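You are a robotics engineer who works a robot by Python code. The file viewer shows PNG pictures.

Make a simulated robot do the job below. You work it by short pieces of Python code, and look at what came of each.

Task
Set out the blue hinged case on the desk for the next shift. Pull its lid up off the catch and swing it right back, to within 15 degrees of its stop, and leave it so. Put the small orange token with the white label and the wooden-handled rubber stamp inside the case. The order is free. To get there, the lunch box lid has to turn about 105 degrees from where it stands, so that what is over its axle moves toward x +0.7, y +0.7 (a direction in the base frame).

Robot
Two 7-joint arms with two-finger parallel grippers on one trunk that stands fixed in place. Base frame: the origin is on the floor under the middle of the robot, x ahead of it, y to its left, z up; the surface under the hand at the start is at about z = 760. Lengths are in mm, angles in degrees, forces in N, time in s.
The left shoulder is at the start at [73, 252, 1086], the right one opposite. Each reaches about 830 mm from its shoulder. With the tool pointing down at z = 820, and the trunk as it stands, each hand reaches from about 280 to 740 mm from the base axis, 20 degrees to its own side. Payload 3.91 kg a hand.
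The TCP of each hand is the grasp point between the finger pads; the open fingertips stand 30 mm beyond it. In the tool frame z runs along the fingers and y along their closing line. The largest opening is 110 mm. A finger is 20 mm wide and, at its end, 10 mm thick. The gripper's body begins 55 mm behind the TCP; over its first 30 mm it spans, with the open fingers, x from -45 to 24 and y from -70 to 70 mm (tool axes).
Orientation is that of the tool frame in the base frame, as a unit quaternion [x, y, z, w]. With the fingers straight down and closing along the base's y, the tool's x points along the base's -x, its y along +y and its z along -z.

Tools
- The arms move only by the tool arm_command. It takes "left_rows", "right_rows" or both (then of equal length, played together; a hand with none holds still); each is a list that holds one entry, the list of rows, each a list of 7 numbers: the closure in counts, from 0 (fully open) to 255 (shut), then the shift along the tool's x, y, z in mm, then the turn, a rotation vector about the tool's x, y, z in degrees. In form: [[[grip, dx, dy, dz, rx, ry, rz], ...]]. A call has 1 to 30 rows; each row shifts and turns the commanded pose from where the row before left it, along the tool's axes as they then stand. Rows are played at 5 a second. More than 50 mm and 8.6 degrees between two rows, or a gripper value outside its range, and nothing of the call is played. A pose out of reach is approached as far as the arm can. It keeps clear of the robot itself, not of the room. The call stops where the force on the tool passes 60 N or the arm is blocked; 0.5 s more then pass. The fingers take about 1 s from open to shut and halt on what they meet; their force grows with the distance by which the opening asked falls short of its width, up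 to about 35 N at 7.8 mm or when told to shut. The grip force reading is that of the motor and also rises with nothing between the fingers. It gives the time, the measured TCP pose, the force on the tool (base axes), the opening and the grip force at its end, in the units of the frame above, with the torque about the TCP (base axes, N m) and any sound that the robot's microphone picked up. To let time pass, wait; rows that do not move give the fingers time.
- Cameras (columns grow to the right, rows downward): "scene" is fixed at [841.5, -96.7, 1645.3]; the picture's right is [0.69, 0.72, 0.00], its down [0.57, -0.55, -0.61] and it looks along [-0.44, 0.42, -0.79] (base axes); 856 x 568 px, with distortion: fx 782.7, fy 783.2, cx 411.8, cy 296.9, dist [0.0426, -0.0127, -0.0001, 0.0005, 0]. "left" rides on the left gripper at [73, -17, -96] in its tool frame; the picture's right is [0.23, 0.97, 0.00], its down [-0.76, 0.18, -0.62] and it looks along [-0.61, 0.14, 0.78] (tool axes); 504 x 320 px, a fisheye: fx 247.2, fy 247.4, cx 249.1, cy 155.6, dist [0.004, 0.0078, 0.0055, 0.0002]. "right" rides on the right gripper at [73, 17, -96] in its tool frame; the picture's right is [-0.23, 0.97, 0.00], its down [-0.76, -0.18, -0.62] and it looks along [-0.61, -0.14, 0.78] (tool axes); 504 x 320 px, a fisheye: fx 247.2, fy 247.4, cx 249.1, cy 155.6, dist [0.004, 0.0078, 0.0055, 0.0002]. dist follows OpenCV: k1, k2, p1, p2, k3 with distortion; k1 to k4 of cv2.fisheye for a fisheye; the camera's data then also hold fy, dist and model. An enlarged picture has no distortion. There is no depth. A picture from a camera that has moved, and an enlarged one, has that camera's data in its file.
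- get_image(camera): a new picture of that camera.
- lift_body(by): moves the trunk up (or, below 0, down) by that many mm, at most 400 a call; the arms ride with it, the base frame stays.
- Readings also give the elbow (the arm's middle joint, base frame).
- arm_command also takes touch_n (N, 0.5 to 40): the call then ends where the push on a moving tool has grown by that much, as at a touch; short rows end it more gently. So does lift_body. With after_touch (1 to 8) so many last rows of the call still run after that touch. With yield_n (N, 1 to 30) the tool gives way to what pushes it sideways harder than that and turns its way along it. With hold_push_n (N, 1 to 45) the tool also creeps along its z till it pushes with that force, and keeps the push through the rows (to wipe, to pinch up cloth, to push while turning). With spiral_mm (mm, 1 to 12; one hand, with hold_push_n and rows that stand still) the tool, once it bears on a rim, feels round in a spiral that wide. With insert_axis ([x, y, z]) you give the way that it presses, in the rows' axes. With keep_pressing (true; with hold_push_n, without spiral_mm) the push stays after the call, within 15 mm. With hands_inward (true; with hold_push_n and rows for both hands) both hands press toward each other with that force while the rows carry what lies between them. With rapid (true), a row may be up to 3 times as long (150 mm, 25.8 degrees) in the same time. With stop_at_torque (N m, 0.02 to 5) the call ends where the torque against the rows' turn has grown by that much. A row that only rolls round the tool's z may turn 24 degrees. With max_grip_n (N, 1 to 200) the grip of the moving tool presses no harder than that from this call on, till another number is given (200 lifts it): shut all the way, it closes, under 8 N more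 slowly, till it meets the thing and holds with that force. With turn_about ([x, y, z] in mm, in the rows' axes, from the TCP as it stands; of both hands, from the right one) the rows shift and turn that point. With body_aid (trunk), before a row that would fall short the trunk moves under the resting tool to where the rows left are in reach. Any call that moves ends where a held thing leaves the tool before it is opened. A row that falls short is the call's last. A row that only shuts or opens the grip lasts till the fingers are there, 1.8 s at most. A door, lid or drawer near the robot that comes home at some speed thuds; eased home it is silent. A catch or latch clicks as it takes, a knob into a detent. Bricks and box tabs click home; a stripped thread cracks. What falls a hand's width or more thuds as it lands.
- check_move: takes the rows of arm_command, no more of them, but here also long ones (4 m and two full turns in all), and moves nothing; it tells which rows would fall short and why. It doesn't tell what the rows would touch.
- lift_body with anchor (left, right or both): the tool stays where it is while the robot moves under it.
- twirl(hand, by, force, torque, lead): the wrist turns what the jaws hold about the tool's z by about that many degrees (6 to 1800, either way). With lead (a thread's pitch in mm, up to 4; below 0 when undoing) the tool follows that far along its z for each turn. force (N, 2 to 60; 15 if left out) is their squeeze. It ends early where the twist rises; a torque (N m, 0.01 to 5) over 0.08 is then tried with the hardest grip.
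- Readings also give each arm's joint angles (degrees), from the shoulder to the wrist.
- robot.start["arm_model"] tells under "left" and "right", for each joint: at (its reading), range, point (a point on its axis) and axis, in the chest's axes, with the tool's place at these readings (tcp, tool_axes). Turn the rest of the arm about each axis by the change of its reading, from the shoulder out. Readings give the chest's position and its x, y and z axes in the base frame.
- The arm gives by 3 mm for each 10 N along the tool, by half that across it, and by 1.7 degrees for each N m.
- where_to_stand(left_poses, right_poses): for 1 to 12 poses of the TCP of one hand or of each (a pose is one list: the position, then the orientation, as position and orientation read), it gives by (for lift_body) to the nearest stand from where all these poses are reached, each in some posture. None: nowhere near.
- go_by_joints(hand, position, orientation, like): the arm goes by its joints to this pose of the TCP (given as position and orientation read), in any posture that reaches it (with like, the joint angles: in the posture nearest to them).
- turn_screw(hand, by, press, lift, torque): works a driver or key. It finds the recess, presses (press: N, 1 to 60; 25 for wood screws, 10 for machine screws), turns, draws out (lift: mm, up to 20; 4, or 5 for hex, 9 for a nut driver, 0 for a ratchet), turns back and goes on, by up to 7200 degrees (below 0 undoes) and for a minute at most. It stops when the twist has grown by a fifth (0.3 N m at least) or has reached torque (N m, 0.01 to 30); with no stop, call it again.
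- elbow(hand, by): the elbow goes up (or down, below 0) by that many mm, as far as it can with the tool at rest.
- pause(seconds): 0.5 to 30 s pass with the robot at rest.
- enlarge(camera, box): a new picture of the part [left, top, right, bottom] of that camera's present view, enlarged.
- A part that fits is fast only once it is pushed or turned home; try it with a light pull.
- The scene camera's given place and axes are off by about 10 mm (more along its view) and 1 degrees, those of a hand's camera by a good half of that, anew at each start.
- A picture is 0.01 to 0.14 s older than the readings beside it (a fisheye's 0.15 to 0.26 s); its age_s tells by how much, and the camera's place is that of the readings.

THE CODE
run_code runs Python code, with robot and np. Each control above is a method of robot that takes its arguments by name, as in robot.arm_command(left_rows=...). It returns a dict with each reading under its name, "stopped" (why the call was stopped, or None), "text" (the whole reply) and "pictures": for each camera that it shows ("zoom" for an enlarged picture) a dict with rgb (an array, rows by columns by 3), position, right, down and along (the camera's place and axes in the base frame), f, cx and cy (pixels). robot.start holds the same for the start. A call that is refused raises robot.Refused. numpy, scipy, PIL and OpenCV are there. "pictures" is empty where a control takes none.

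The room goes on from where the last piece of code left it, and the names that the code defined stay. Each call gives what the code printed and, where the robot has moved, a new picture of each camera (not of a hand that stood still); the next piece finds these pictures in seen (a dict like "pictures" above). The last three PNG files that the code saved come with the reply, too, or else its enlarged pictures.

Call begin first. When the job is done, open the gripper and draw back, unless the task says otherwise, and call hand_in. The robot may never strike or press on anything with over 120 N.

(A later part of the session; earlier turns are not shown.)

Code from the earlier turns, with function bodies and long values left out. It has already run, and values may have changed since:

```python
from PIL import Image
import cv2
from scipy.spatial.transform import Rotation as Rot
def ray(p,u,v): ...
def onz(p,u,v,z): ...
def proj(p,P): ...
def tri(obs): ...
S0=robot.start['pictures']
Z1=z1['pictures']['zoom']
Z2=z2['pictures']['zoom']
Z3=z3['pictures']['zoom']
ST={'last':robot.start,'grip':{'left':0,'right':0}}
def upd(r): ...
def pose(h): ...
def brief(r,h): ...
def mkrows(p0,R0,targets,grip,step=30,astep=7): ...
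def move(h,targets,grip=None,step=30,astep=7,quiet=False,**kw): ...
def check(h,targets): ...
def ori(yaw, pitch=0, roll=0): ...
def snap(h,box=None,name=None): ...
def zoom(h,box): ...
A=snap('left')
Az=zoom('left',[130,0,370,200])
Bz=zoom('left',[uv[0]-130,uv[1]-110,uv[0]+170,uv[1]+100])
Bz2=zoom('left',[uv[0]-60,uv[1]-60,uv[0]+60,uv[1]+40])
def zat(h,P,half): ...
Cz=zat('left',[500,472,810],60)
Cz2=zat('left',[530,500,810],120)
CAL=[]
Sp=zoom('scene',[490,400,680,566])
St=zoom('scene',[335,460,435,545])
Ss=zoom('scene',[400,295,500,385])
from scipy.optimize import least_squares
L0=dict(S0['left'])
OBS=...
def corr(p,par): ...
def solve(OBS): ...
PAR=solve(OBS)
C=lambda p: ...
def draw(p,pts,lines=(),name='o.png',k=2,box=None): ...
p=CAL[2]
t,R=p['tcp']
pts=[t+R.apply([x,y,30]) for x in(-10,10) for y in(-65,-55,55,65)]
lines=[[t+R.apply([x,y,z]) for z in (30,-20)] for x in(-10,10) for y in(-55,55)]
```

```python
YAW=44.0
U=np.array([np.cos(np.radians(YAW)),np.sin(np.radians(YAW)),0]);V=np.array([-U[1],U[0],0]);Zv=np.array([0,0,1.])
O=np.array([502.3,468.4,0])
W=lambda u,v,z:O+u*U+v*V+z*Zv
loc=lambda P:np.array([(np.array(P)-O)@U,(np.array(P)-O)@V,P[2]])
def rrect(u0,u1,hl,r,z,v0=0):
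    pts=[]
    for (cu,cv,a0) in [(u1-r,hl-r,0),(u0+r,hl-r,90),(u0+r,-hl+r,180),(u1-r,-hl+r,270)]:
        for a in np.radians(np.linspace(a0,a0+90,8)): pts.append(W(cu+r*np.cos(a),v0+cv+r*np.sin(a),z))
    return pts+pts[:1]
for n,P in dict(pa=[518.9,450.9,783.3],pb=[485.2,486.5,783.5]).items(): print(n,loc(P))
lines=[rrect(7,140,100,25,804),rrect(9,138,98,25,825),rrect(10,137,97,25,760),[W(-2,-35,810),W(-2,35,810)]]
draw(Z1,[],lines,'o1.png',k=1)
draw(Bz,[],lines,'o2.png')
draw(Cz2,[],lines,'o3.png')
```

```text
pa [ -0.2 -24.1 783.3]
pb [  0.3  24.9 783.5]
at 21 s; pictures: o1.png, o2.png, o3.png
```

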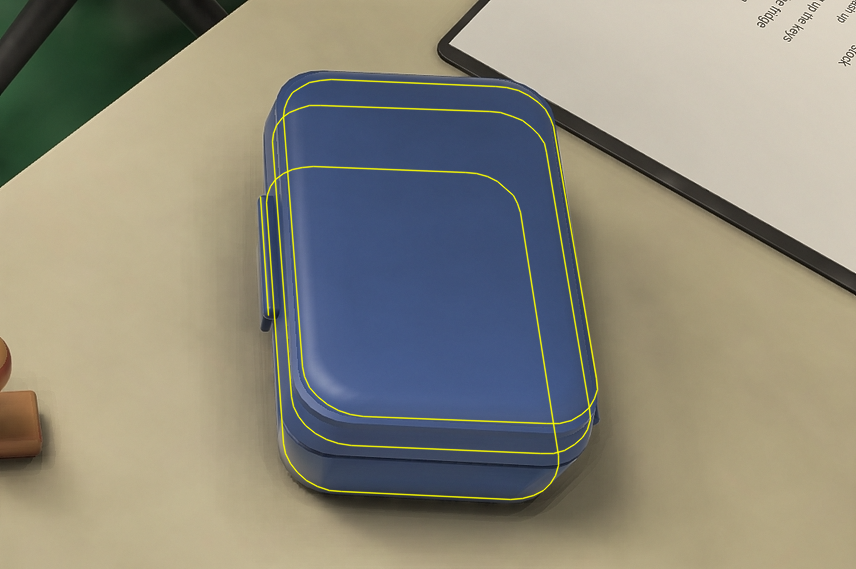

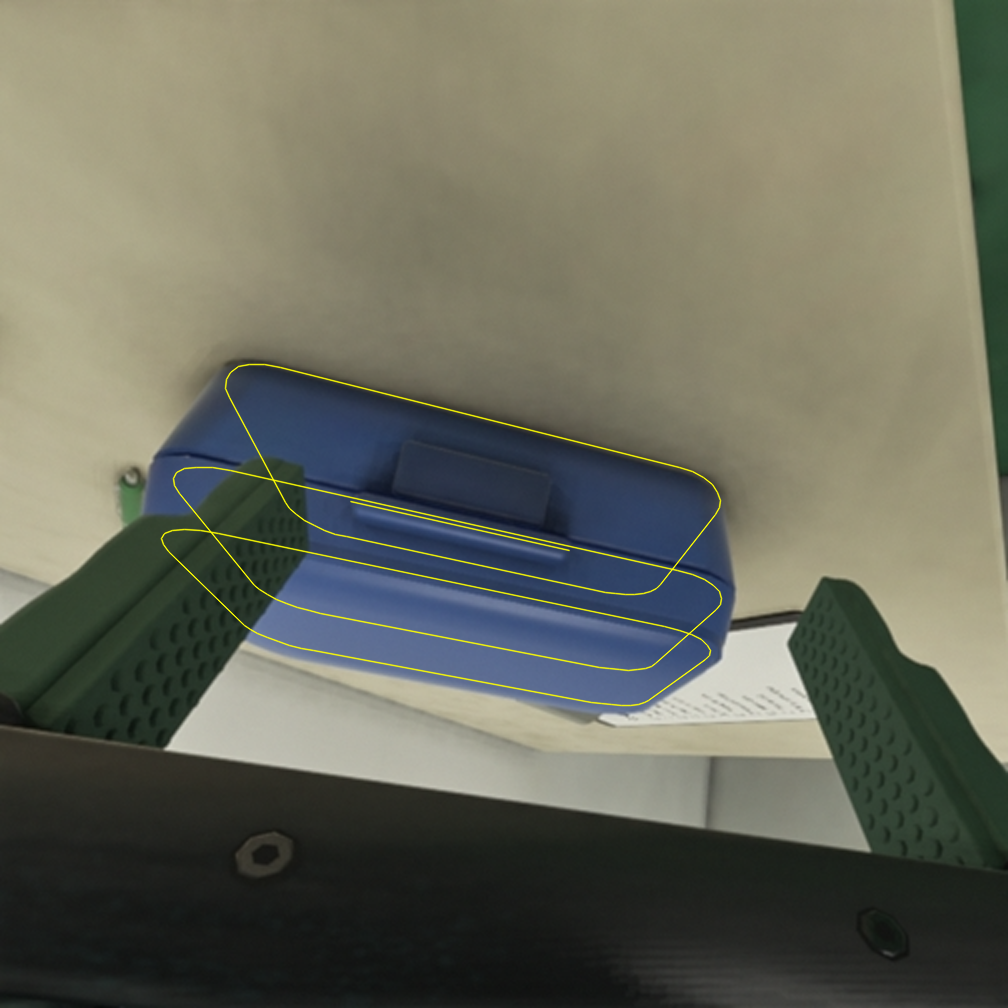

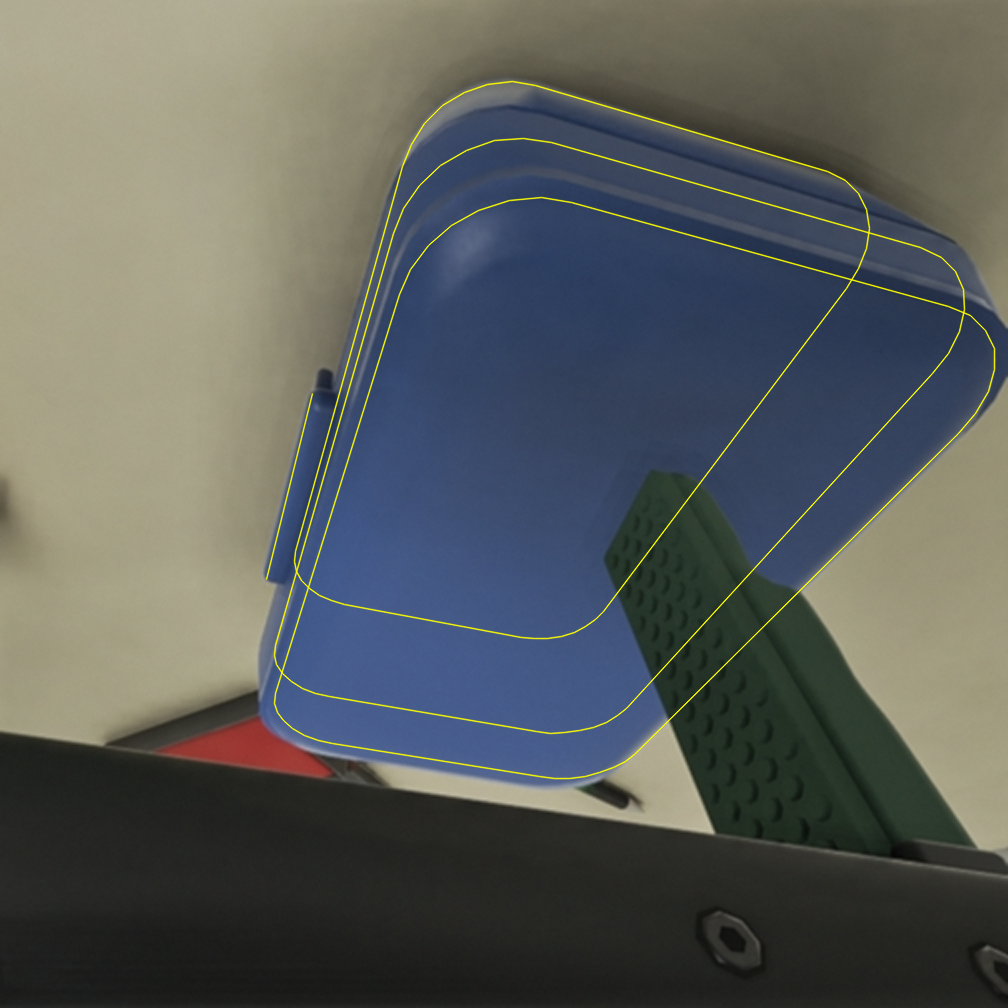

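```python
def sdf(P,par):
    u0,u1,hl,v0,r,z,yw=par
    c,s=np.cos(np.radians(yw)),np.sin(np.radians(yw))
    d=P[:2]-O[:2];u=d@[c,s];v=d@[-s,c]
    q=np.array([abs(u-(u0+u1)/2)-((u1-u0)/2-r),abs(v-v0)-(hl-r)])
    return np.linalg.norm(np.maximum(q,0))+min(max(q),0)-r
def fitrr(pts,x0):
    def res(x): return [sdf(onz(C(p),u,v,x[5]),x) for p,u,v in pts]+list((np.array(x)-x0)/np.array([20,20,20,5,10,20,2]))
    s=least_squares(res,x0,loss='soft_l1');print(s.x,np.round(s.fun[:-7],1));return s.x
seam=[(Z1,*q) for q in [(282,431),(300,447),(330,456),(400,460),(480,464),(540,466),(570,460),(585,447)]]+[(Bz,*q) for q in [(80,228),(100,228),(160,240),(300,272),(350,283),(364,291)]]+[(Cz2,*q) for q in [(255,52),(300,64),(400,96),(470,118)]]+[(CAL[2],*q) for q in [(165,266),(200,240),(232,222)]]+[(Bz2,20,177),(Bz2,480,281)]
sx=fitrr(seam,[4,141,106,0,28,800,44])
rim=[(Z1,*q) for q in [(276,120),(284,240),(296,370),(310,400),(345,415),(450,420),(550,425),(585,412),(596,385),(575,230),(555,125),(535,90),(420,75),(310,72)]]+[(Cz2,*q) for q in [(205,120),(235,94),(270,88),(400,124),(480,150),(180,200)]]+[(Bz2,20,294),(Bz2,480,390)]
rx=fitrr(rim,[6,139,104,0,28,822,44])
print(tri([(C(Z1),597,420),(C(S0['scene']),669,349)]))
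print(loc(onz(C(Z1),597,420,sx[5])))
```

```text
[ -3.8 141.5 106.7  -1.9  30.6 806.7  44.1] [ 0.5  0.9 -0.3 -0.2  0.1 -0.   0.4 -0.1 -2.3 -0.8  1.   0.4  1.1 -0.1
  0.6  0.5 -0.5 -0.8  0.3  0.1 -0.7 -0.3 -0.6]
[  5.6 137.3 100.8   0.9  23.9 828.2  43.5] [ 1.2  1.  -0.6  0.8  0.2 -0.1 -0.1 -0.6 -0.3  1.4  0.  -0.2 -0.8 -0.8
 -0.1  0.6  0.7  0.8 -0.1 -1.4 -0.5 -0.3]
(array([ 839.8,  -97.4, 1641. ]), [0.0, 0.0])
[141.6 -82.8 806.7]
at 21 s; pictures: none, as the robot has not moved
```

```python
print('Cz tab outer',loc(onz(C(Cz),247,135,809)),loc(onz(C(Cz),192,345,809)),'wall',loc(onz(C(Cz),277,135,812)),loc(onz(C(Cz),220,352,812)))
HU,HZ=142.,803.
def lidpt(u,z,th,v=0):
    a=np.radians(th);du,dz=u-HU,z-HZ
    return W(HU+du*np.cos(a)+dz*np.sin(a),v,HZ-du*np.sin(a)+dz*np.cos(a))
def tcp_for(P,R,off=(0,0,26)): return P-R.apply(off)
for p0 in (60,75,90):
  for thm in (60,75,90,105):
    poses=[]
    for th in np.linspace(0,thm,6):
        R=ori(YAW,p0-th);poses.append([*map(float,tcp_for(lidpt(0,809,th),R)),*map(float,R.as_quat())])
    r=robot.where_to_stand(left_poses=poses);print(p0,thm,r['text'])
for th in (90,105):
  for p in (30,20,10,0,-10,-20):
    R=ori(YAW,p);r=robot.where_to_stand(left_poses=[[*map(float,tcp_for(lidpt(0,809,th),R)),*map(float,R.as_quat())]]);print('th',th,'p',p,r['text'])
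```

```text
Cz tab outer [ -1.9  32.6 809. ] [ -2.7 -34.6 809. ] wall [  3.8  36.3 812. ] [  4.4 -31.9 812. ]
60 60 by: 0.0
60 75 by: None
60 90 by: None
60 105 by: None
75 60 by: 0.0
75 75 by: 0.0
75 90 by: None
75 105 by: None
90 60 by: 0.0
90 75 by: 0.0
90 90 by: None
90 105 by: None
th 90 p 30 by: 0.0
th 90 p 20 by: 0.0
th 90 p 10 by: 0.0
th 90 p 0 by: None
th 90 p -10 by: None
th 90 p -20 by: None
th 105 p 30 by: 0.0
th 105 p 20 by: 0.0
th 105 p 10 by: None
th 105 p 0 by: None
th 105 p -10 by: None
th 105 p -20 by: None
at 21 s; pictures: scene
```

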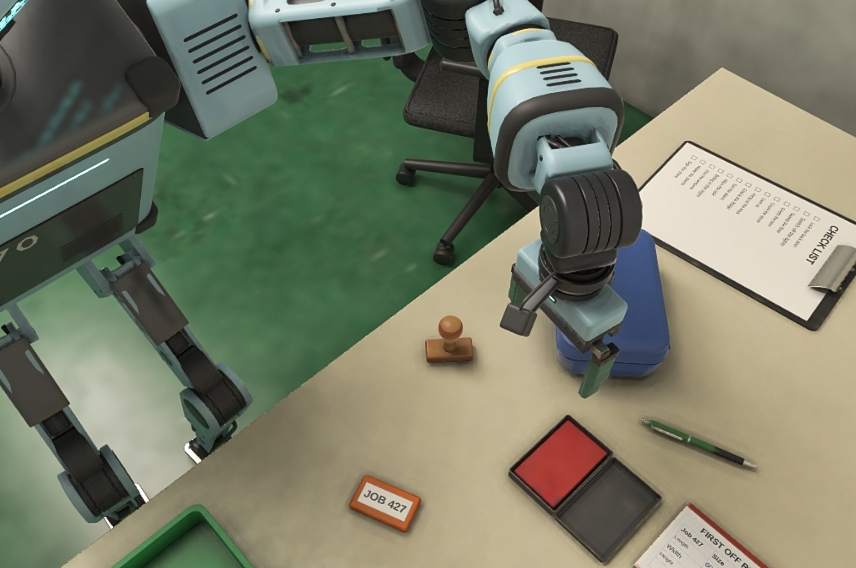

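```python
T=[(W(40,0,960),ori(20,0)),(W(140,50,890),ori(-70,8))]
check('left',T)
move('left',T)
robot.pause(seconds=0.5)
Dz=zat('left',W(142,30,803),110)
Dz2=zat('left',W(142,70,803),45)
```

```text
every row is in reach
left t 26.0 p [568.3 601.4 891.9] x [-0.329, 0.935, -0.133] z [0.05, -0.123, -0.991] F [-0.1, -0.3, 0.7] T [0.02, 0.0, 0.01] open 110.0 gf 0.0 stop None
at 26 s; pictures: scene, left, 080_zoom.png, 082_zoom.png
```

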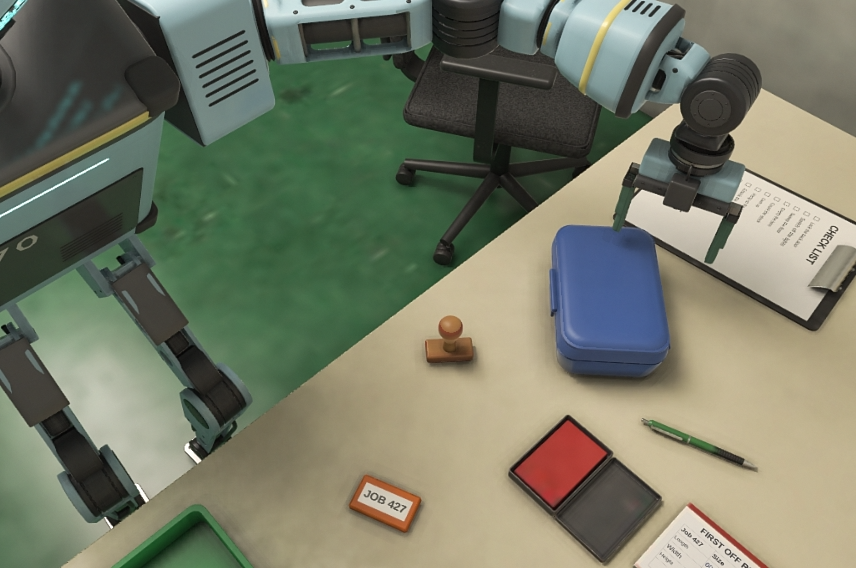

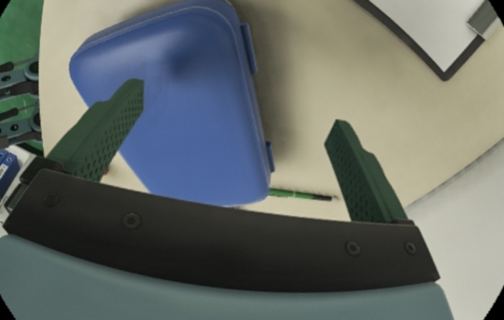

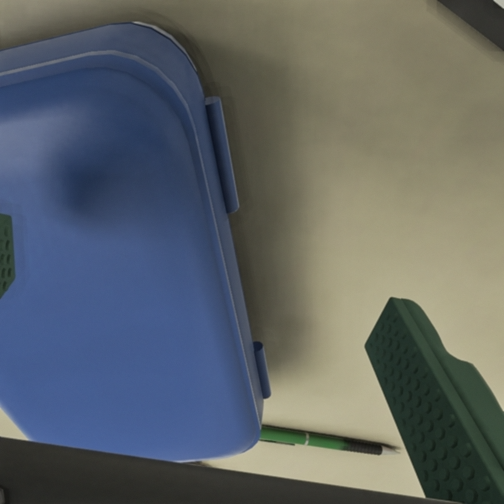

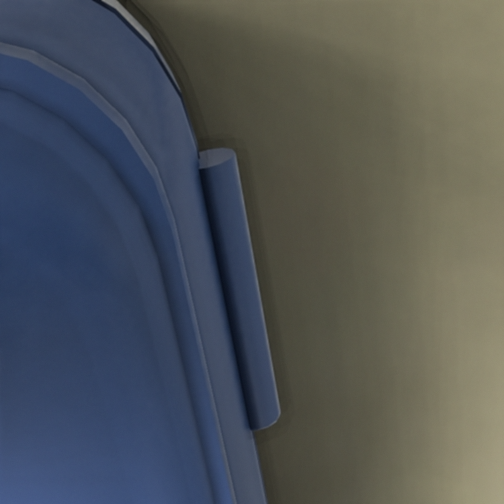

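```python
X,e=tri([(C(Z1),595,420),(C(Dz),265,396)]);print(loc(X),e)
for z in (798,802,806):
    print(z,[loc(onz(C(p),u,v,z)) for p,u,v in [(Dz2,216,157),(Dz2,262,418),(Dz,258,346),(Dz,265,396)]])
seam2=seam+[(Dz2,*q) for q in [(105,3),(160,55),(183,95)]]+[(Dz,*q) for q in [(135,24),(60,36)]]
def fitrr2(pts,x0,sig):
    def res(x): return [sdf(onz(C(p),u,v,x[5]),x) for p,u,v in pts]+list((np.array(x)-x0)/np.array(sig))
    s=least_squares(res,x0,loss='soft_l1');print(s.x,np.round(s.fun[:-7],1));return s.x
sx=fitrr2(seam2,[3.5,141,106,0,28,802,44],[.3,20,20,1,10,20,2])
```

```text
[141.  -80.7 803.7] [0.8, 0.8]
798 [array([143. ,  75.1, 798. ]), array([142. ,  34.7, 798. ]), array([141.4, -45. , 798. ]), array([139.5, -87.3, 798. ])]
802 [array([143.4,  76.2, 802. ]), array([142.5,  36.7, 802. ]), array([141.9, -41.1, 802. ]), array([140. , -82.4, 802. ])]
806 [array([143.8,  77.3, 806. ]), array([142.9,  38.8, 806. ]), array([142.4, -37.3, 806. ]), array([140.5, -77.6, 806. ])]
[  3.4 139.9 104.7  -0.5  23.4 802.8  43.4] [ 2.8  1.7 -0.  -0.1 -0.1 -0.7 -0.8 -0.2 -1.7 -2.   0.3  0.7  1.5 -0.2
  0.6  0.4 -0.1 -0.3  0.7  1.   0.  -1.  -0.2 -0.1  0.4  0.5 -0.5 -0.3]
at 26 s; pictures: none, as the robot has not moved
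```

```python
YAW=43.3
U=np.array([np.cos(np.radians(YAW)),np.sin(np.radians(YAW)),0]);V=np.array([-U[1],U[0],0])
HU,HZ=142.,803.
CORN=np.array([-10,0,30.])
def at_corner(u,z,p,v=0):
    R=ori(YAW,p);return (W(u,v,z)-R.apply(CORN),R)
def corner():
    t,R=pose('left');return loc(t+R.apply(CORN))
def g(mm): return int(round((110-mm)/110*255))
T=[(W(100,30,930),ori(-40,10)),(W(0,0,940),ori(YAW,20)),at_corner(-15,870,55),at_corner(-10,822,55)]
check('left',T)
move('left',T[:3],grip=g(90))
move('left',T[3:],step=12)
robot.pause(seconds=0.5)
print(corner(),ST['last']['left_joint angles'],ST['last']['left_elbow'])
E1=zat('left',W(0,0,809),100)
E2=zoom('scene',[400,220,620,380])
```

```text
every row is in reach
left t 31.3 p [470.3 435.2 879.9] x [-0.418, -0.394, -0.819] z [0.593, 0.565, -0.574] F [0.3, -0.6, -0.7] T [0.0, -0.01, 0.02] open 89.8 gf 0.0 stop None
left t 32.8 p [474.2 441.  830. ] x [-0.418, -0.396, -0.818] z [0.591, 0.565, -0.576] F [-0.5, 0.4, 0.6] T [-0.01, 0.01, 0.02] open 89.8 gf 0.0 stop None
[ -9.   -0.5 820.9] [-50.8, 109.6, 49.8, 128.2, 18.7, -85.9, 119.9] [206.9, 555.3, 1088.2]
at 33 s; pictures: scene, left, 089_zoom.png, 090_zoom.png
```

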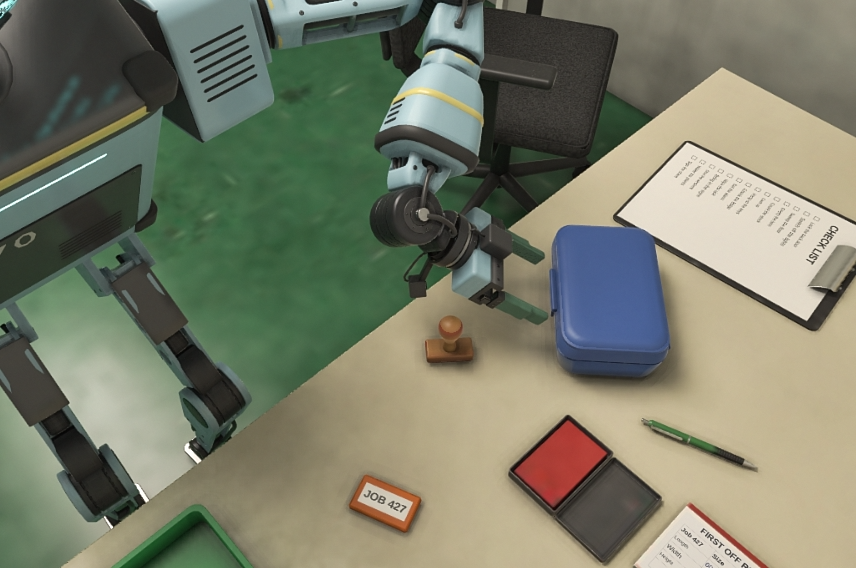

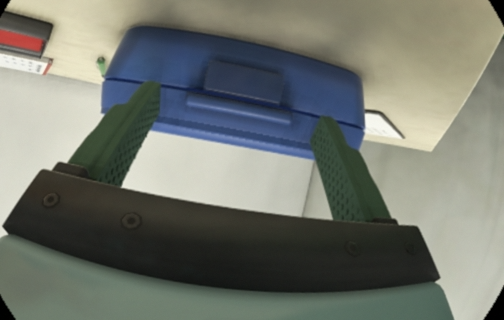

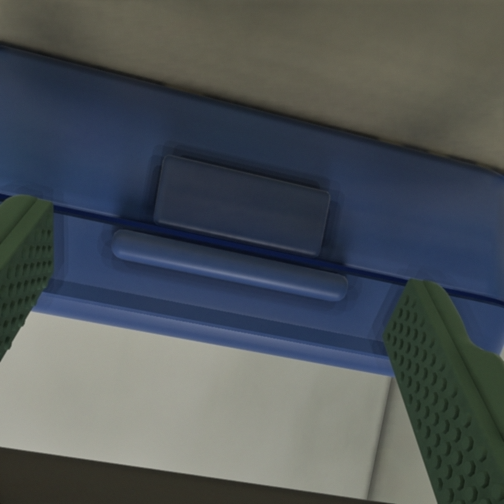

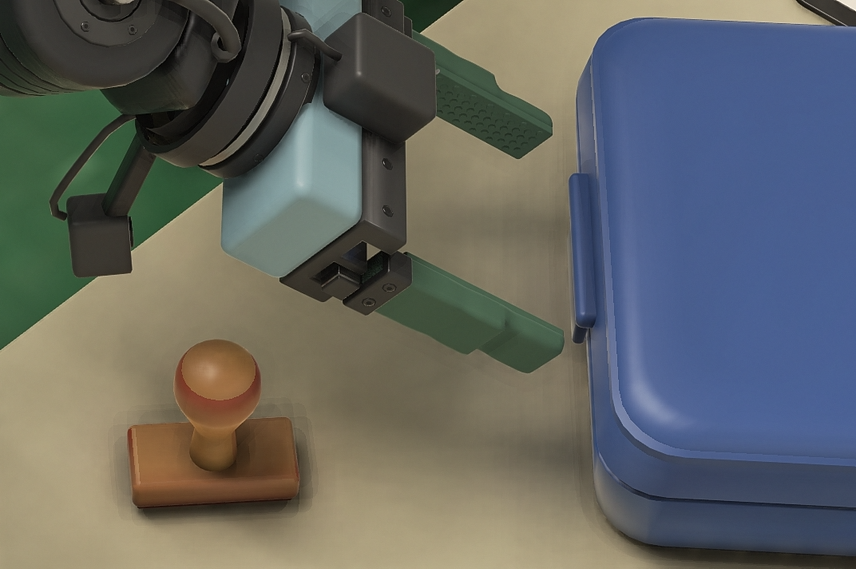

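```python
def onu(p,px,py,u):
    o,d=ray(C(p),px,py);t=(u-(o-O)@U)/(d@U);return loc(o+t*d)
print('tab ends',onu(E1,111,245,0),onu(E1,349,288,0))
print('tab top/bottom',onu(E1,228,277,-1),onu(E1,233,248,1))
print('seam',onu(E1,80,214,3.5),onu(E1,380,274,3.5))
print('plate',onu(E1,163,155,0),onu(E1,331,190,0))
print('rim',onu(E1,230,308,4),'bottom',onu(E1,250,105,10))
draw(E2,[pose('left')[0]+pose('left')[1].apply([x,y,30]) for x in (-10,10) for y in (-45,45,-55)],[[W(-2.5,-35,809),W(-2.5,35,809)],rrect(3.4,140,104.7,23.4,802.8)],'o1.png',k=1)
```

```text
tab ends [  0.  -35.  811.6] [  0.   35.2 810. ]
tab top/bottom [ -1.   -1.2 814. ] [  1.   -1.1 805.3]
seam [  3.5 -45.4 804.5] [  3.5  45.1 803.4]
plate [  0.  -25.2 784.3] [  0.   24.  783.1]
rim [  4.    1.4 822.4] bottom [ 10.   -3.2 761. ]
at 33 s; pictures: o1.png
```

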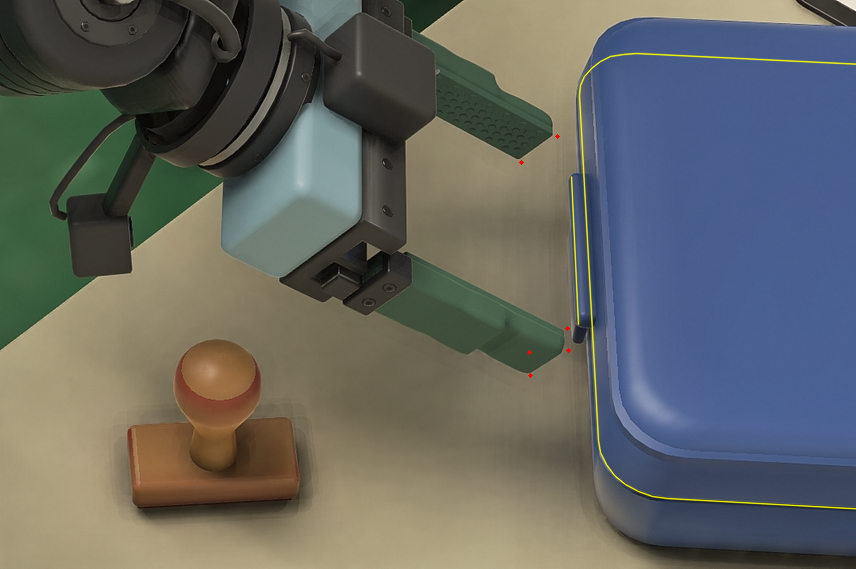

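```python
move('left',[at_corner(-3,811.5,55)],step=6,grip=g(84))
print(corner())
move('left',[at_corner(-1,811.5,55)],step=6)
print(corner())
r=move('left',[at_corner(6,811.5,55)],step=1,touch_n=2)
print(corner()); print(r['text'][:600])
robot.pause(seconds=0.5)
E1=zat('left',W(0,0,809),100)
E2=zoom('scene',[500,250,600,340])
```

```text
left t 34.1 p [479.4 445.8 822.8] x [-0.415, -0.394, -0.82] z [0.6, 0.559, -0.572] F [0.0, 0.6, 0.3] T [0.0, -0.02, -0.01] open 83.9 gf 0.1 stop None
[ -1.8  -0.9 813.8]
left t 34.5 p [479.1 447.2 820.3] x [-0.413, -0.392, -0.822] z [0.601, 0.561, -0.569] F [-0.5, 0.7, 0.7] T [0.0, 0.01, 0.01] open 83.9 gf 0.0 stop None
[ -1.1   0.4 811.4]
left t 36.3 p [483.6 452.1 818.8] x [-0.425, -0.393, -0.815] z [0.593, 0.56, -0.579] F [0.3, -0.2, 0.0] T [0.0, 0.01, 0.01] open 83.9 gf 0.1 stop None
[  5.5   0.9 809.6]
time: 36.3
left_position: [483.6, 452.1, 818.8]
left_orientation: [-0.326, 0.827, 0.171, 0.426]
left_ft_force: [0.3, -0.2, 0.0]
left_torque: [0.0, 0.01, 0.01]
left_opening: 83.9
left_finger_force: 0.1
left_joint angles: [-51.6, 109.9, 49.0, 125.0, 17.8, -82.5, 119.9]
left_elbow: [208.7, 554.3, 1087.8]
right_position: [402.4, -250.5, 1128.4]
right_orientation: [0.0, 1.0, 0.0, 0.0]
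right_ft_force: [0.5, -0.7, -0.4]
right_torque: [-0.05, 0.02, -0.01]
right_opening: 109.9
right_finger_force: 0.0
right_joint angles: [148.0, 53.2, -80.0, 113.6, -60.6, 111.3, -112.5]
right_elbow: [270.4, -498.8, 1193
at 37 s; pictures: scene, left, 097_zoom.png, 098_zoom.png
```

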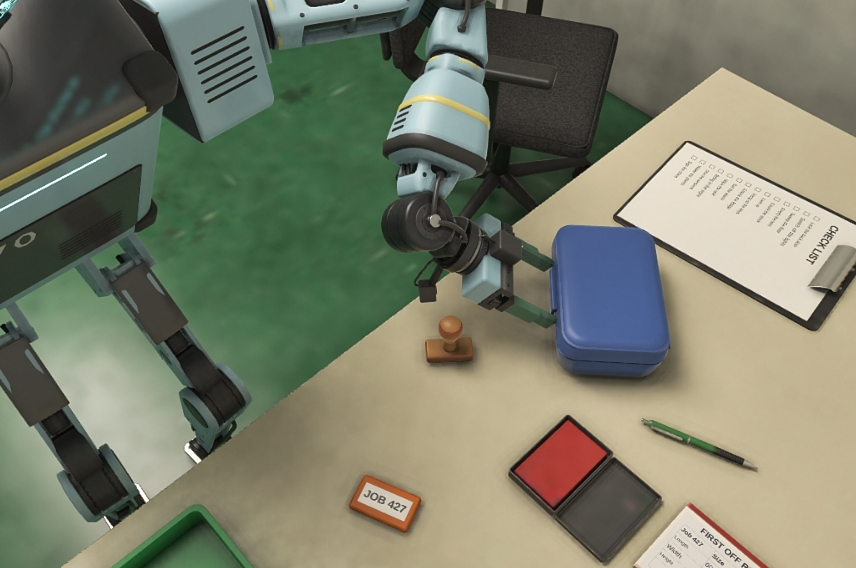

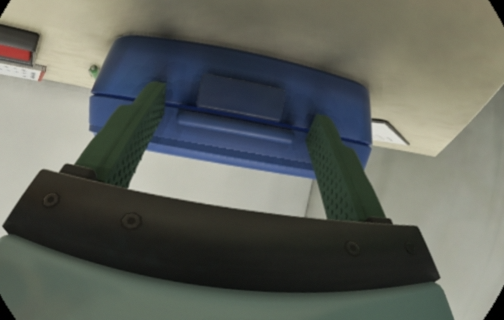

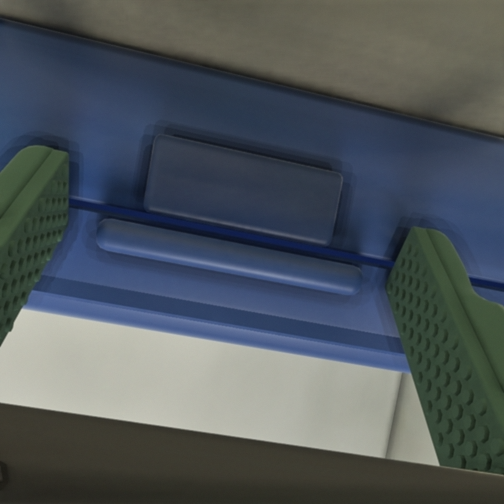

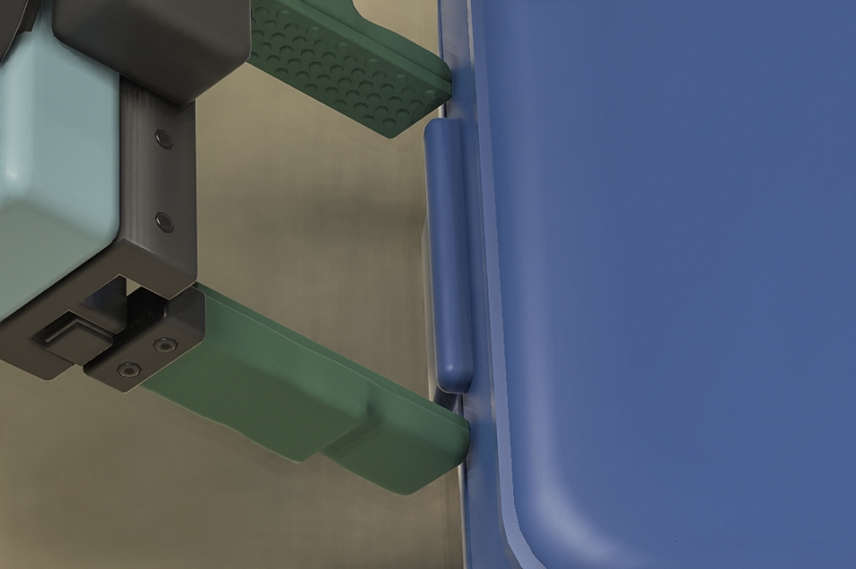

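```python
def rel(h,d,rv=(0,0,0),grip=None,n=1,**kw):
    # base-frame shift d and base-frame rotation vector rv (deg), from the commanded pose
    t,R=pose(h)
    return move(h,[(t+np.array(d,float),Rot.from_rotvec(np.radians(rv))*R)],grip=grip,**kw)
rel('left',[0,0,1.5]);print(corner())
ST['grip']['left']=255
r=upd(robot.arm_command(left_rows=[[[255,0,0,0,0,0,0]]*4],max_grip_n=20));brief(r,'left');print(corner())
E1=zat('left',W(0,0,809),100)
E2=zoom('scene',[500,250,600,340])
```

```text
left t 37.4 p [482.9 452.6 821.1] x [-0.425, -0.393, -0.815] z [0.593, 0.56, -0.579] F [-0.1, -0.4, 0.0] T [0.03, 0.0, 0.03] open 83.9 gf 0.0 stop None
[  5.3   1.8 811.9]
left t 39.1 p [482.8 452.6 821.2] x [-0.425, -0.393, -0.815] z [0.593, 0.56, -0.579] F [-0.5, -0.4, 0.1] T [0.02, 0.02, 0.0] open 69.7 gf 20.7 stop None
[  5.2   1.9 812. ]
at 39 s; pictures: scene, left, 103_zoom.png, 104_zoom.png
```

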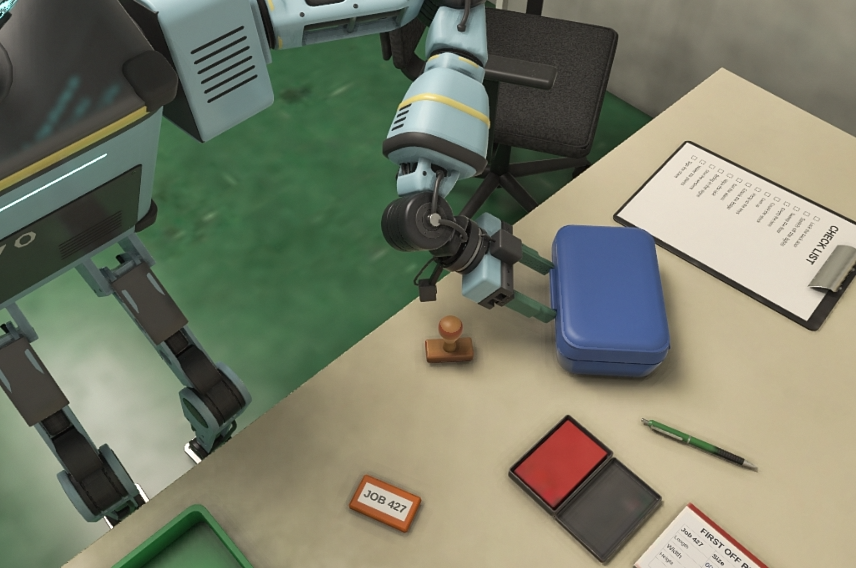

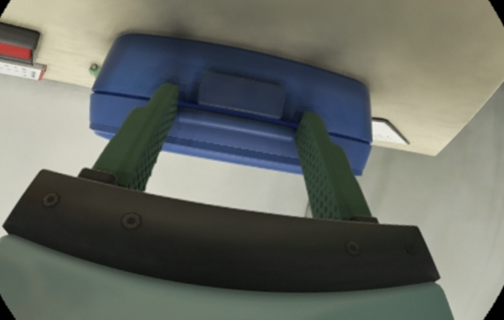

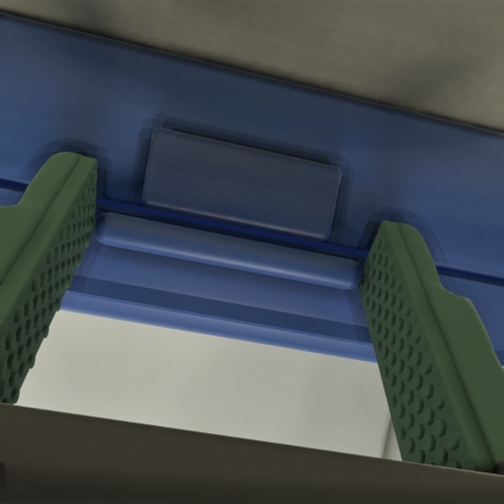

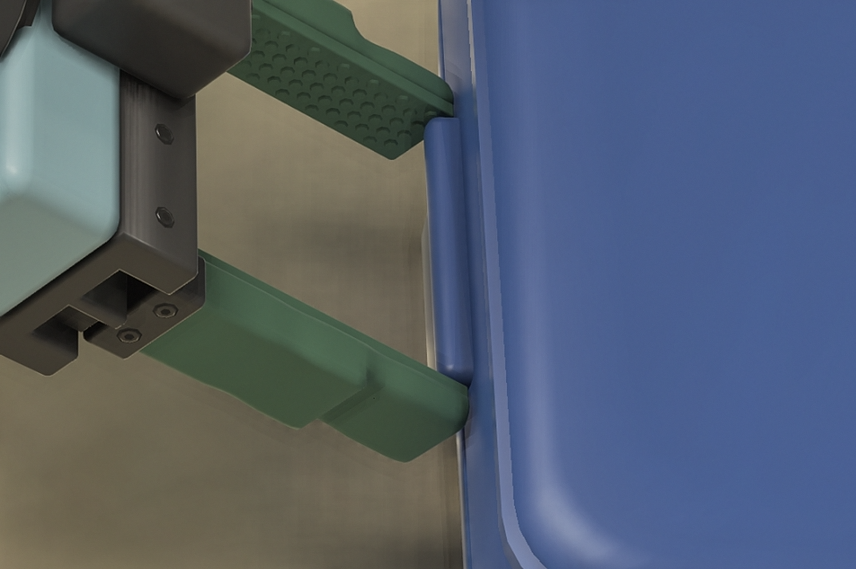

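```python
G0=pose('left')
HP=W(HU,0,HZ)
def arcpose(th,G=None):
    t,R=G or G0
    Q=Rot.from_rotvec(V*np.radians(th))
    return (HP+Q.apply(t-HP),Q*R)
print(loc(arcpose(5)[0]),loc(G0[0]))
for th in (1,2,3,4):
    r=move('left',[arcpose(th)],step=1.3,touch_n=15);print(corner(),[l for l in r['text'].split('\n') if 'sound' in l.lower() or 'click' in l.lower()])
    if r['stopped']: break
r=upd(robot.pause(seconds=1));brief(r,'left')
E1=zat('left',W(0,0,809),100)
E2=zoom('scene',[490,210,700,400])
```

```text
[-22.8   1.9 835.7] [-25.    1.9 821.2]
left t 40.2 p [484.6 451.1 823.6] x [-0.434, -0.408, -0.803] z [0.581, 0.554, -0.596] F [0.8, 0.3, -1.4] T [-0.1, 0.08, -0.02] open 69.7 gf 20.2 stop None
[  5.3  -0.3 813.8] []
left t 41.4 p [482.3 455.1 828. ] x [-0.443, -0.411, -0.797] z [0.579, 0.548, -0.604] F [-1.0, -0.1, -0.2] T [-0.02, 0.03, -0.01] open 69.7 gf 20.8 stop None
[  6.3   4.1 817.9] []
left t 42.3 p [484.3 452.5 830.1] x [-0.454, -0.423, -0.784] z [0.569, 0.539, -0.621] F [-1.6, 0.7, 0.1] T [0.02, 0.0, 0.04] open 69.7 gf 20.8 stop None
[  5.7   0.8 819.3] []
left t 43.1 p [485.2 452.2 832.1] x [-0.465, -0.427, -0.775] z [0.567, 0.528, -0.632] F [1.6, -0.2, -1.3] T [0.01, 0.02, -0.04] open 69.7 gf 20.9 stop None
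[  6.   -0.3 820.9] []
left t 44.1 p [484.9 452.4 831.8] x [-0.465, -0.425, -0.777] z [0.569, 0.528, -0.63] F [1.1, -1.4, -0.7] T [0.05, -0.02, -0.12] open 69.7 gf 20.8 stop None
at 44 s; pictures: scene, left, 112_zoom.png, 113_zoom.png
```

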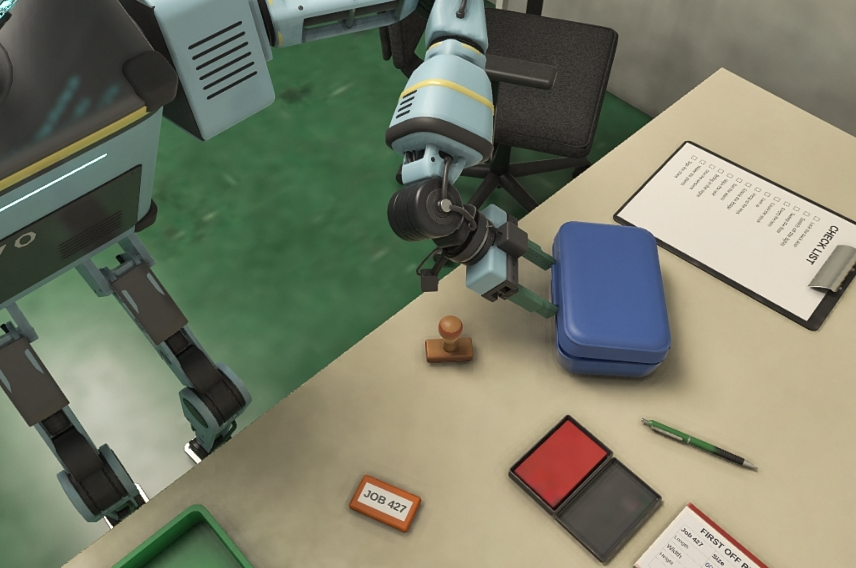

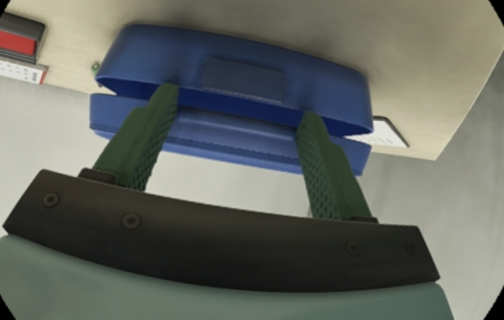

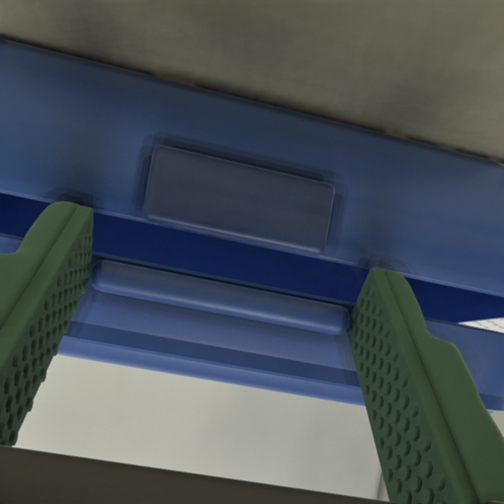

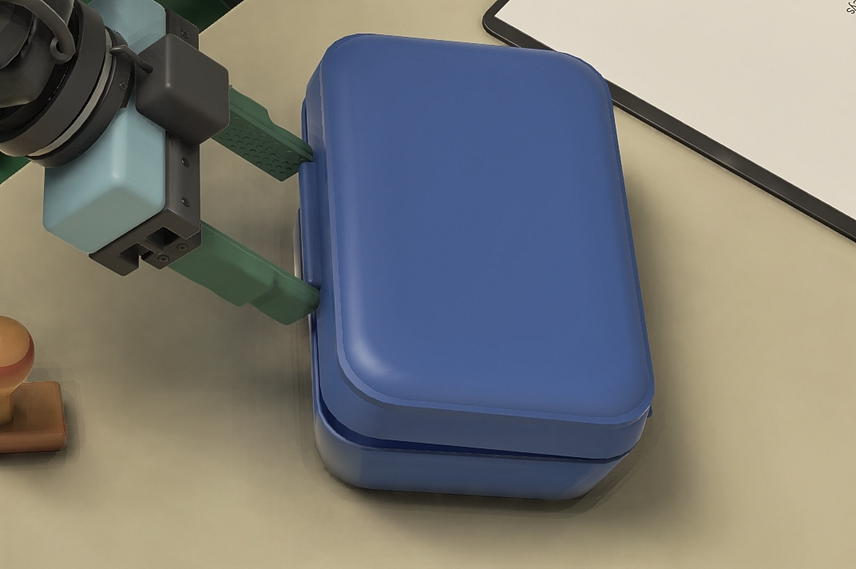

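```python
CMD={'left':arcpose(4)}
def go(h,targets,grip=None,step=30,astep=7,quiet=False,**kw):
    if grip is None: grip=ST['grip'][h]
    ST['grip'][h]=grip
    p0,R0=CMD[h]
    rows=mkrows(p0,R0,targets,grip,step,astep)
    for i in range(0,len(rows),30):
        r=upd(robot.arm_command(**{h+'_rows':[rows[i:i+30]]},**kw))
        if r['stopped']: break
    CMD[h]=pose(h) if r['stopped'] else (np.array(targets[-1][0],float),targets[-1][1])
    if not quiet:
        brief(r,h)
        ex=[l for l in r['text'].split('\n') if not l.startswith(('left_','right_','time','trunk','chest'))]
        if ex: print('  >>',ex)
    return r
PIV=(1.5,810.)
OFF=G0[1].inv().apply(W(PIV[0],loc(G0[0])[1],PIV[1])-G0[0]);print(OFF)
V0=loc(G0[0])[1]
def swing(th,p,back=0):
    R=Rot.from_rotvec(V*np.radians(55-p))*G0[1]
    return (lidpt(PIV[0],PIV[1],th,V0)-R.apply(OFF+[0,0,back]),R)
path=[swing(th,p) for th,p in [(20,46),(35,42),(50,35),(65,25),(75,17),(90,15),(105,18)]]
check('left',path)
T=[swing(th,np.interp(th,[4,20,35],[51,46,42])) for th in np.linspace(6,35,14)]
go('left',T,max_grip_n=10,touch_n=10)
r=upd(robot.pause(seconds=0.5));brief(r,'left')
E1=zat('left',lidpt(0,809,35),100)
E2=zoom('scene',[480,160,720,400])
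```

```text
[-6.2 -0.  28.1]
every row is in reach
left t 47.8 p [506.6 472.8 905.8] x [-0.552, -0.503, -0.665] z [0.485, 0.455, -0.747] F [0.2, 0.2, -1.3] T [-0.13, 0.03, 0.06] open 69.9 gf 11.5 stop None
  >> ["left joints allow a turn about the tool's z of: [300.0, -80.0]"]
left t 48.3 p [506.6 472.9 905.8] x [-0.551, -0.502, -0.666] z [0.486, 0.456, -0.746] F [-0.2, -0.5, -0.7] T [-0.14, -0.01, 0.02] open 69.9 gf 10.6 stop None
at 48 s; pictures: scene, left, 119_zoom.png, 120_zoom.png
```

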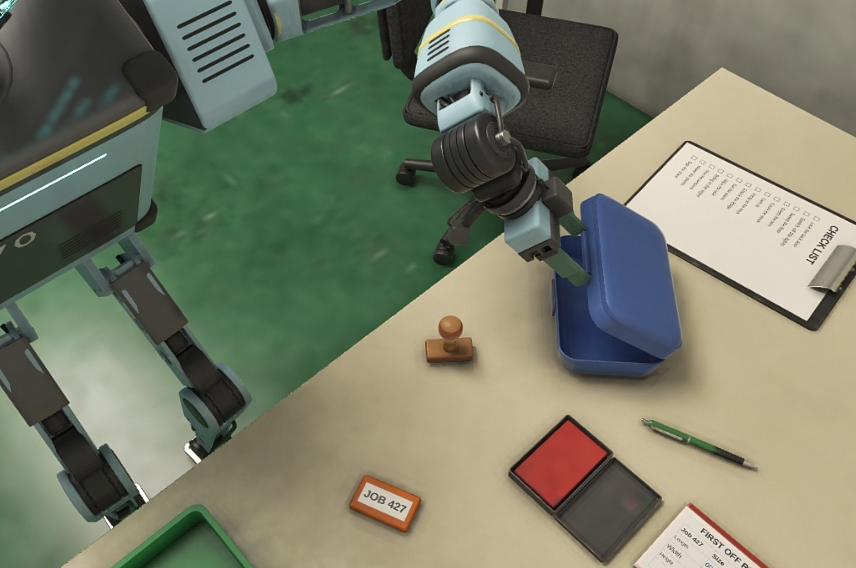

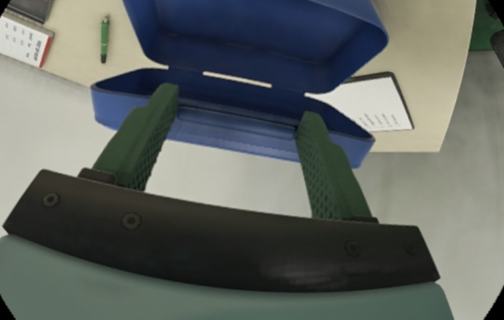

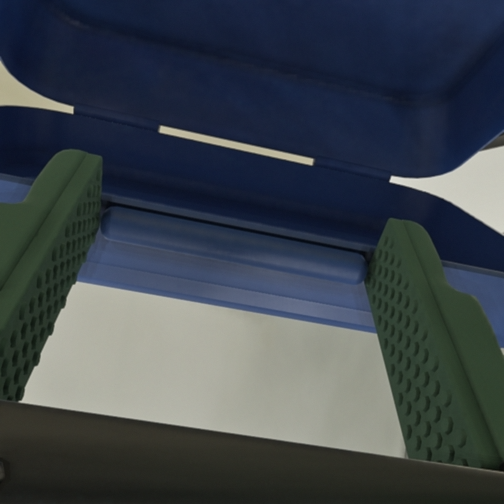

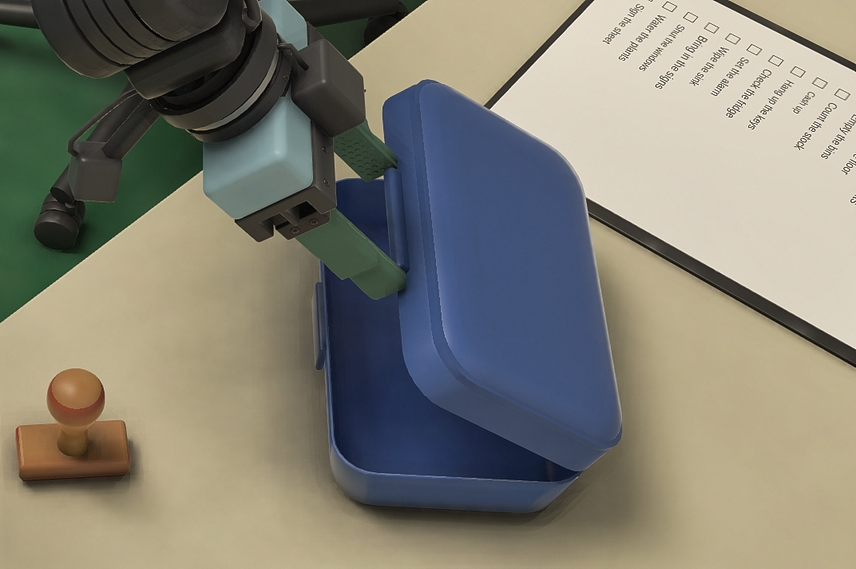

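```python
T=[swing(th,np.interp(th,[35,50,65,75],[42,34,23,16])) for th in np.linspace(37,75,18)]
go('left',T,touch_n=10)
r=upd(robot.pause(seconds=0.5));brief(r,'left')
print(r['left_joint angles'])
E1=zat('left',lidpt(0,809,75),100)
E2=zoom('scene',[500,150,740,390])
```

```text
left t 53.2 p [573.7 534.4 967.4] x [-0.706, -0.65, -0.28] z [0.203, 0.192, -0.96] F [-1.2, -1.6, 3.9] T [-0.19, -0.09, -0.03] open 69.9 gf 11.8 stop None
  >> ["left joints allow a turn about the tool's z of: [220.0, -110.0]"]
left t 53.8 p [573.8 534.4 967.4] x [-0.706, -0.65, -0.28] z [0.203, 0.192, -0.96] F [-1.6, -0.5, 2.4] T [-0.15, -0.12, -0.08] open 69.9 gf 10.9 stop None
[-32.1, 115.8, 61.4, 80.5, 88.3, -79.5, 57.4]
at 54 s; pictures: scene, left, 125_zoom.png, 126_zoom.png
```

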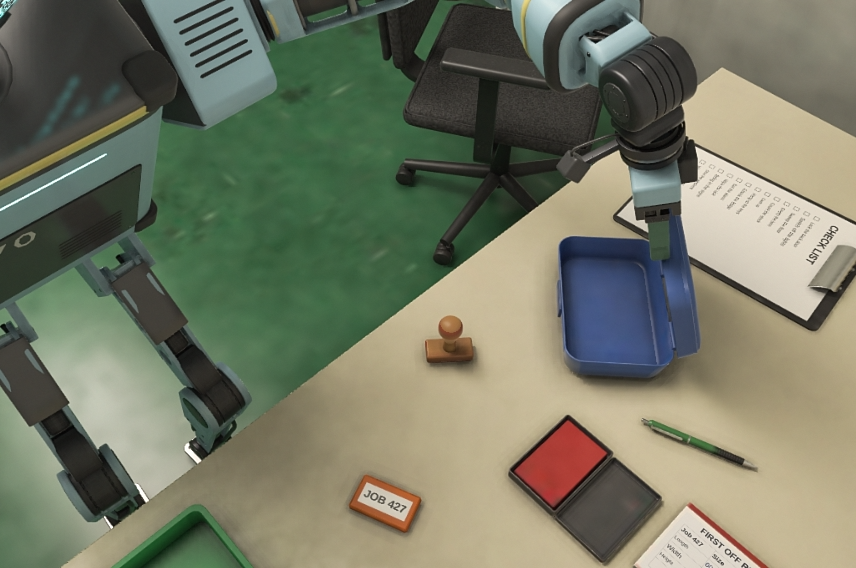

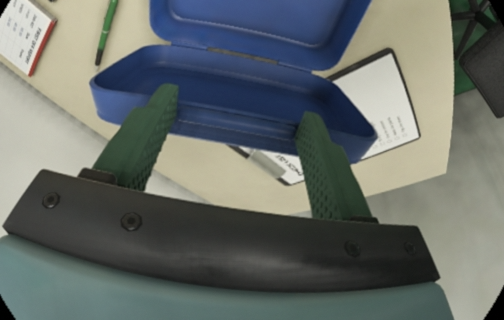

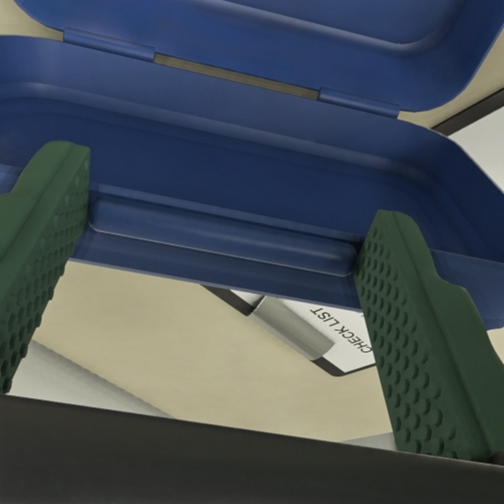

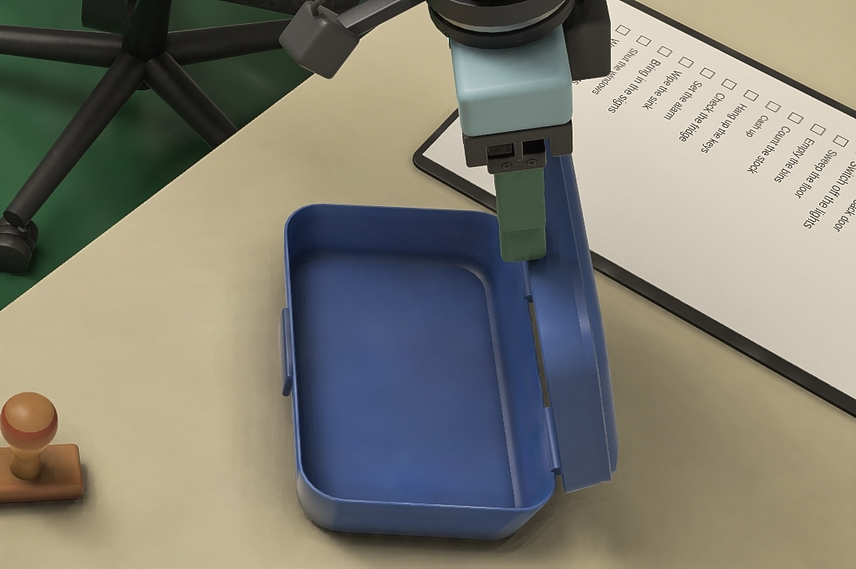

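```python
print([loc(onz(C(E1),u,v,803)) for u,v in [(63,37),(156,56),(319,95),(399,112)]])
print(loc(onz(C(E2),557,470,803)),loc(onz(C(E2),529,298,803)))
print('plate',loc(onz(C(E2),286,392,802)),loc(onz(C(E2),284,310,802)))
X,e=tri([(C(E2),557,470),(C(E1),63,37)]);print(loc(X),e)
t,R=pose('left');print(loc(t+R.apply(OFF)),loc(CMD['left'][0]+CMD['left'][1].apply(OFF)))
```

```text
[array([150.6, -81.3, 803. ]), array([149.6, -40.1, 803. ]), array([150.4,  37.1, 803. ]), array([149.7,  77.1, 803. ])]
[149.7 -79.3 803. ] [149.3  38.3 803. ]
plate [  7.5 -36.2 802. ] [  9.   21.5 802. ]
[149.1 -80.7 805.2] [0.2, 0.2]
[111.1  -1.1 942.2] [112.4   1.9 940.5]
at 54 s; pictures: none, as the robot has not moved
```

```python
def swing2(P0,H,dth,p,dr=0):
    R=Rot.from_rotvec(V*np.radians(55-p))*G0[1]
    d=P0-H; dv=(d@V)*V; d=d-dv; d=d*(1+dr/np.linalg.norm(d))
    P=H+dv+Rot.from_rotvec(V*np.radians(dth)).apply(d)
    return (P-R.apply(OFF),R)
P0=CMD['left'][0]+CMD['left'][1].apply(OFF);H=W(150,0,804)
for dth,p in [(18,10),(18,14),(18,18),(28,18),(28,22),(35,20),(35,24),(35,28)]:
    print(dth,p,end=' ');check('left',[swing2(P0,H,dth,p)])
```

```text
18 10 every row is in reach
18 14 every row is in reach
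18 18 every row is in reach
28 18 every row is in reach
28 22 every row is in reach
35 20 every row is in reach
35 24 every row is in reach
35 28 every row is in reach
at 54 s; pictures: scene
```

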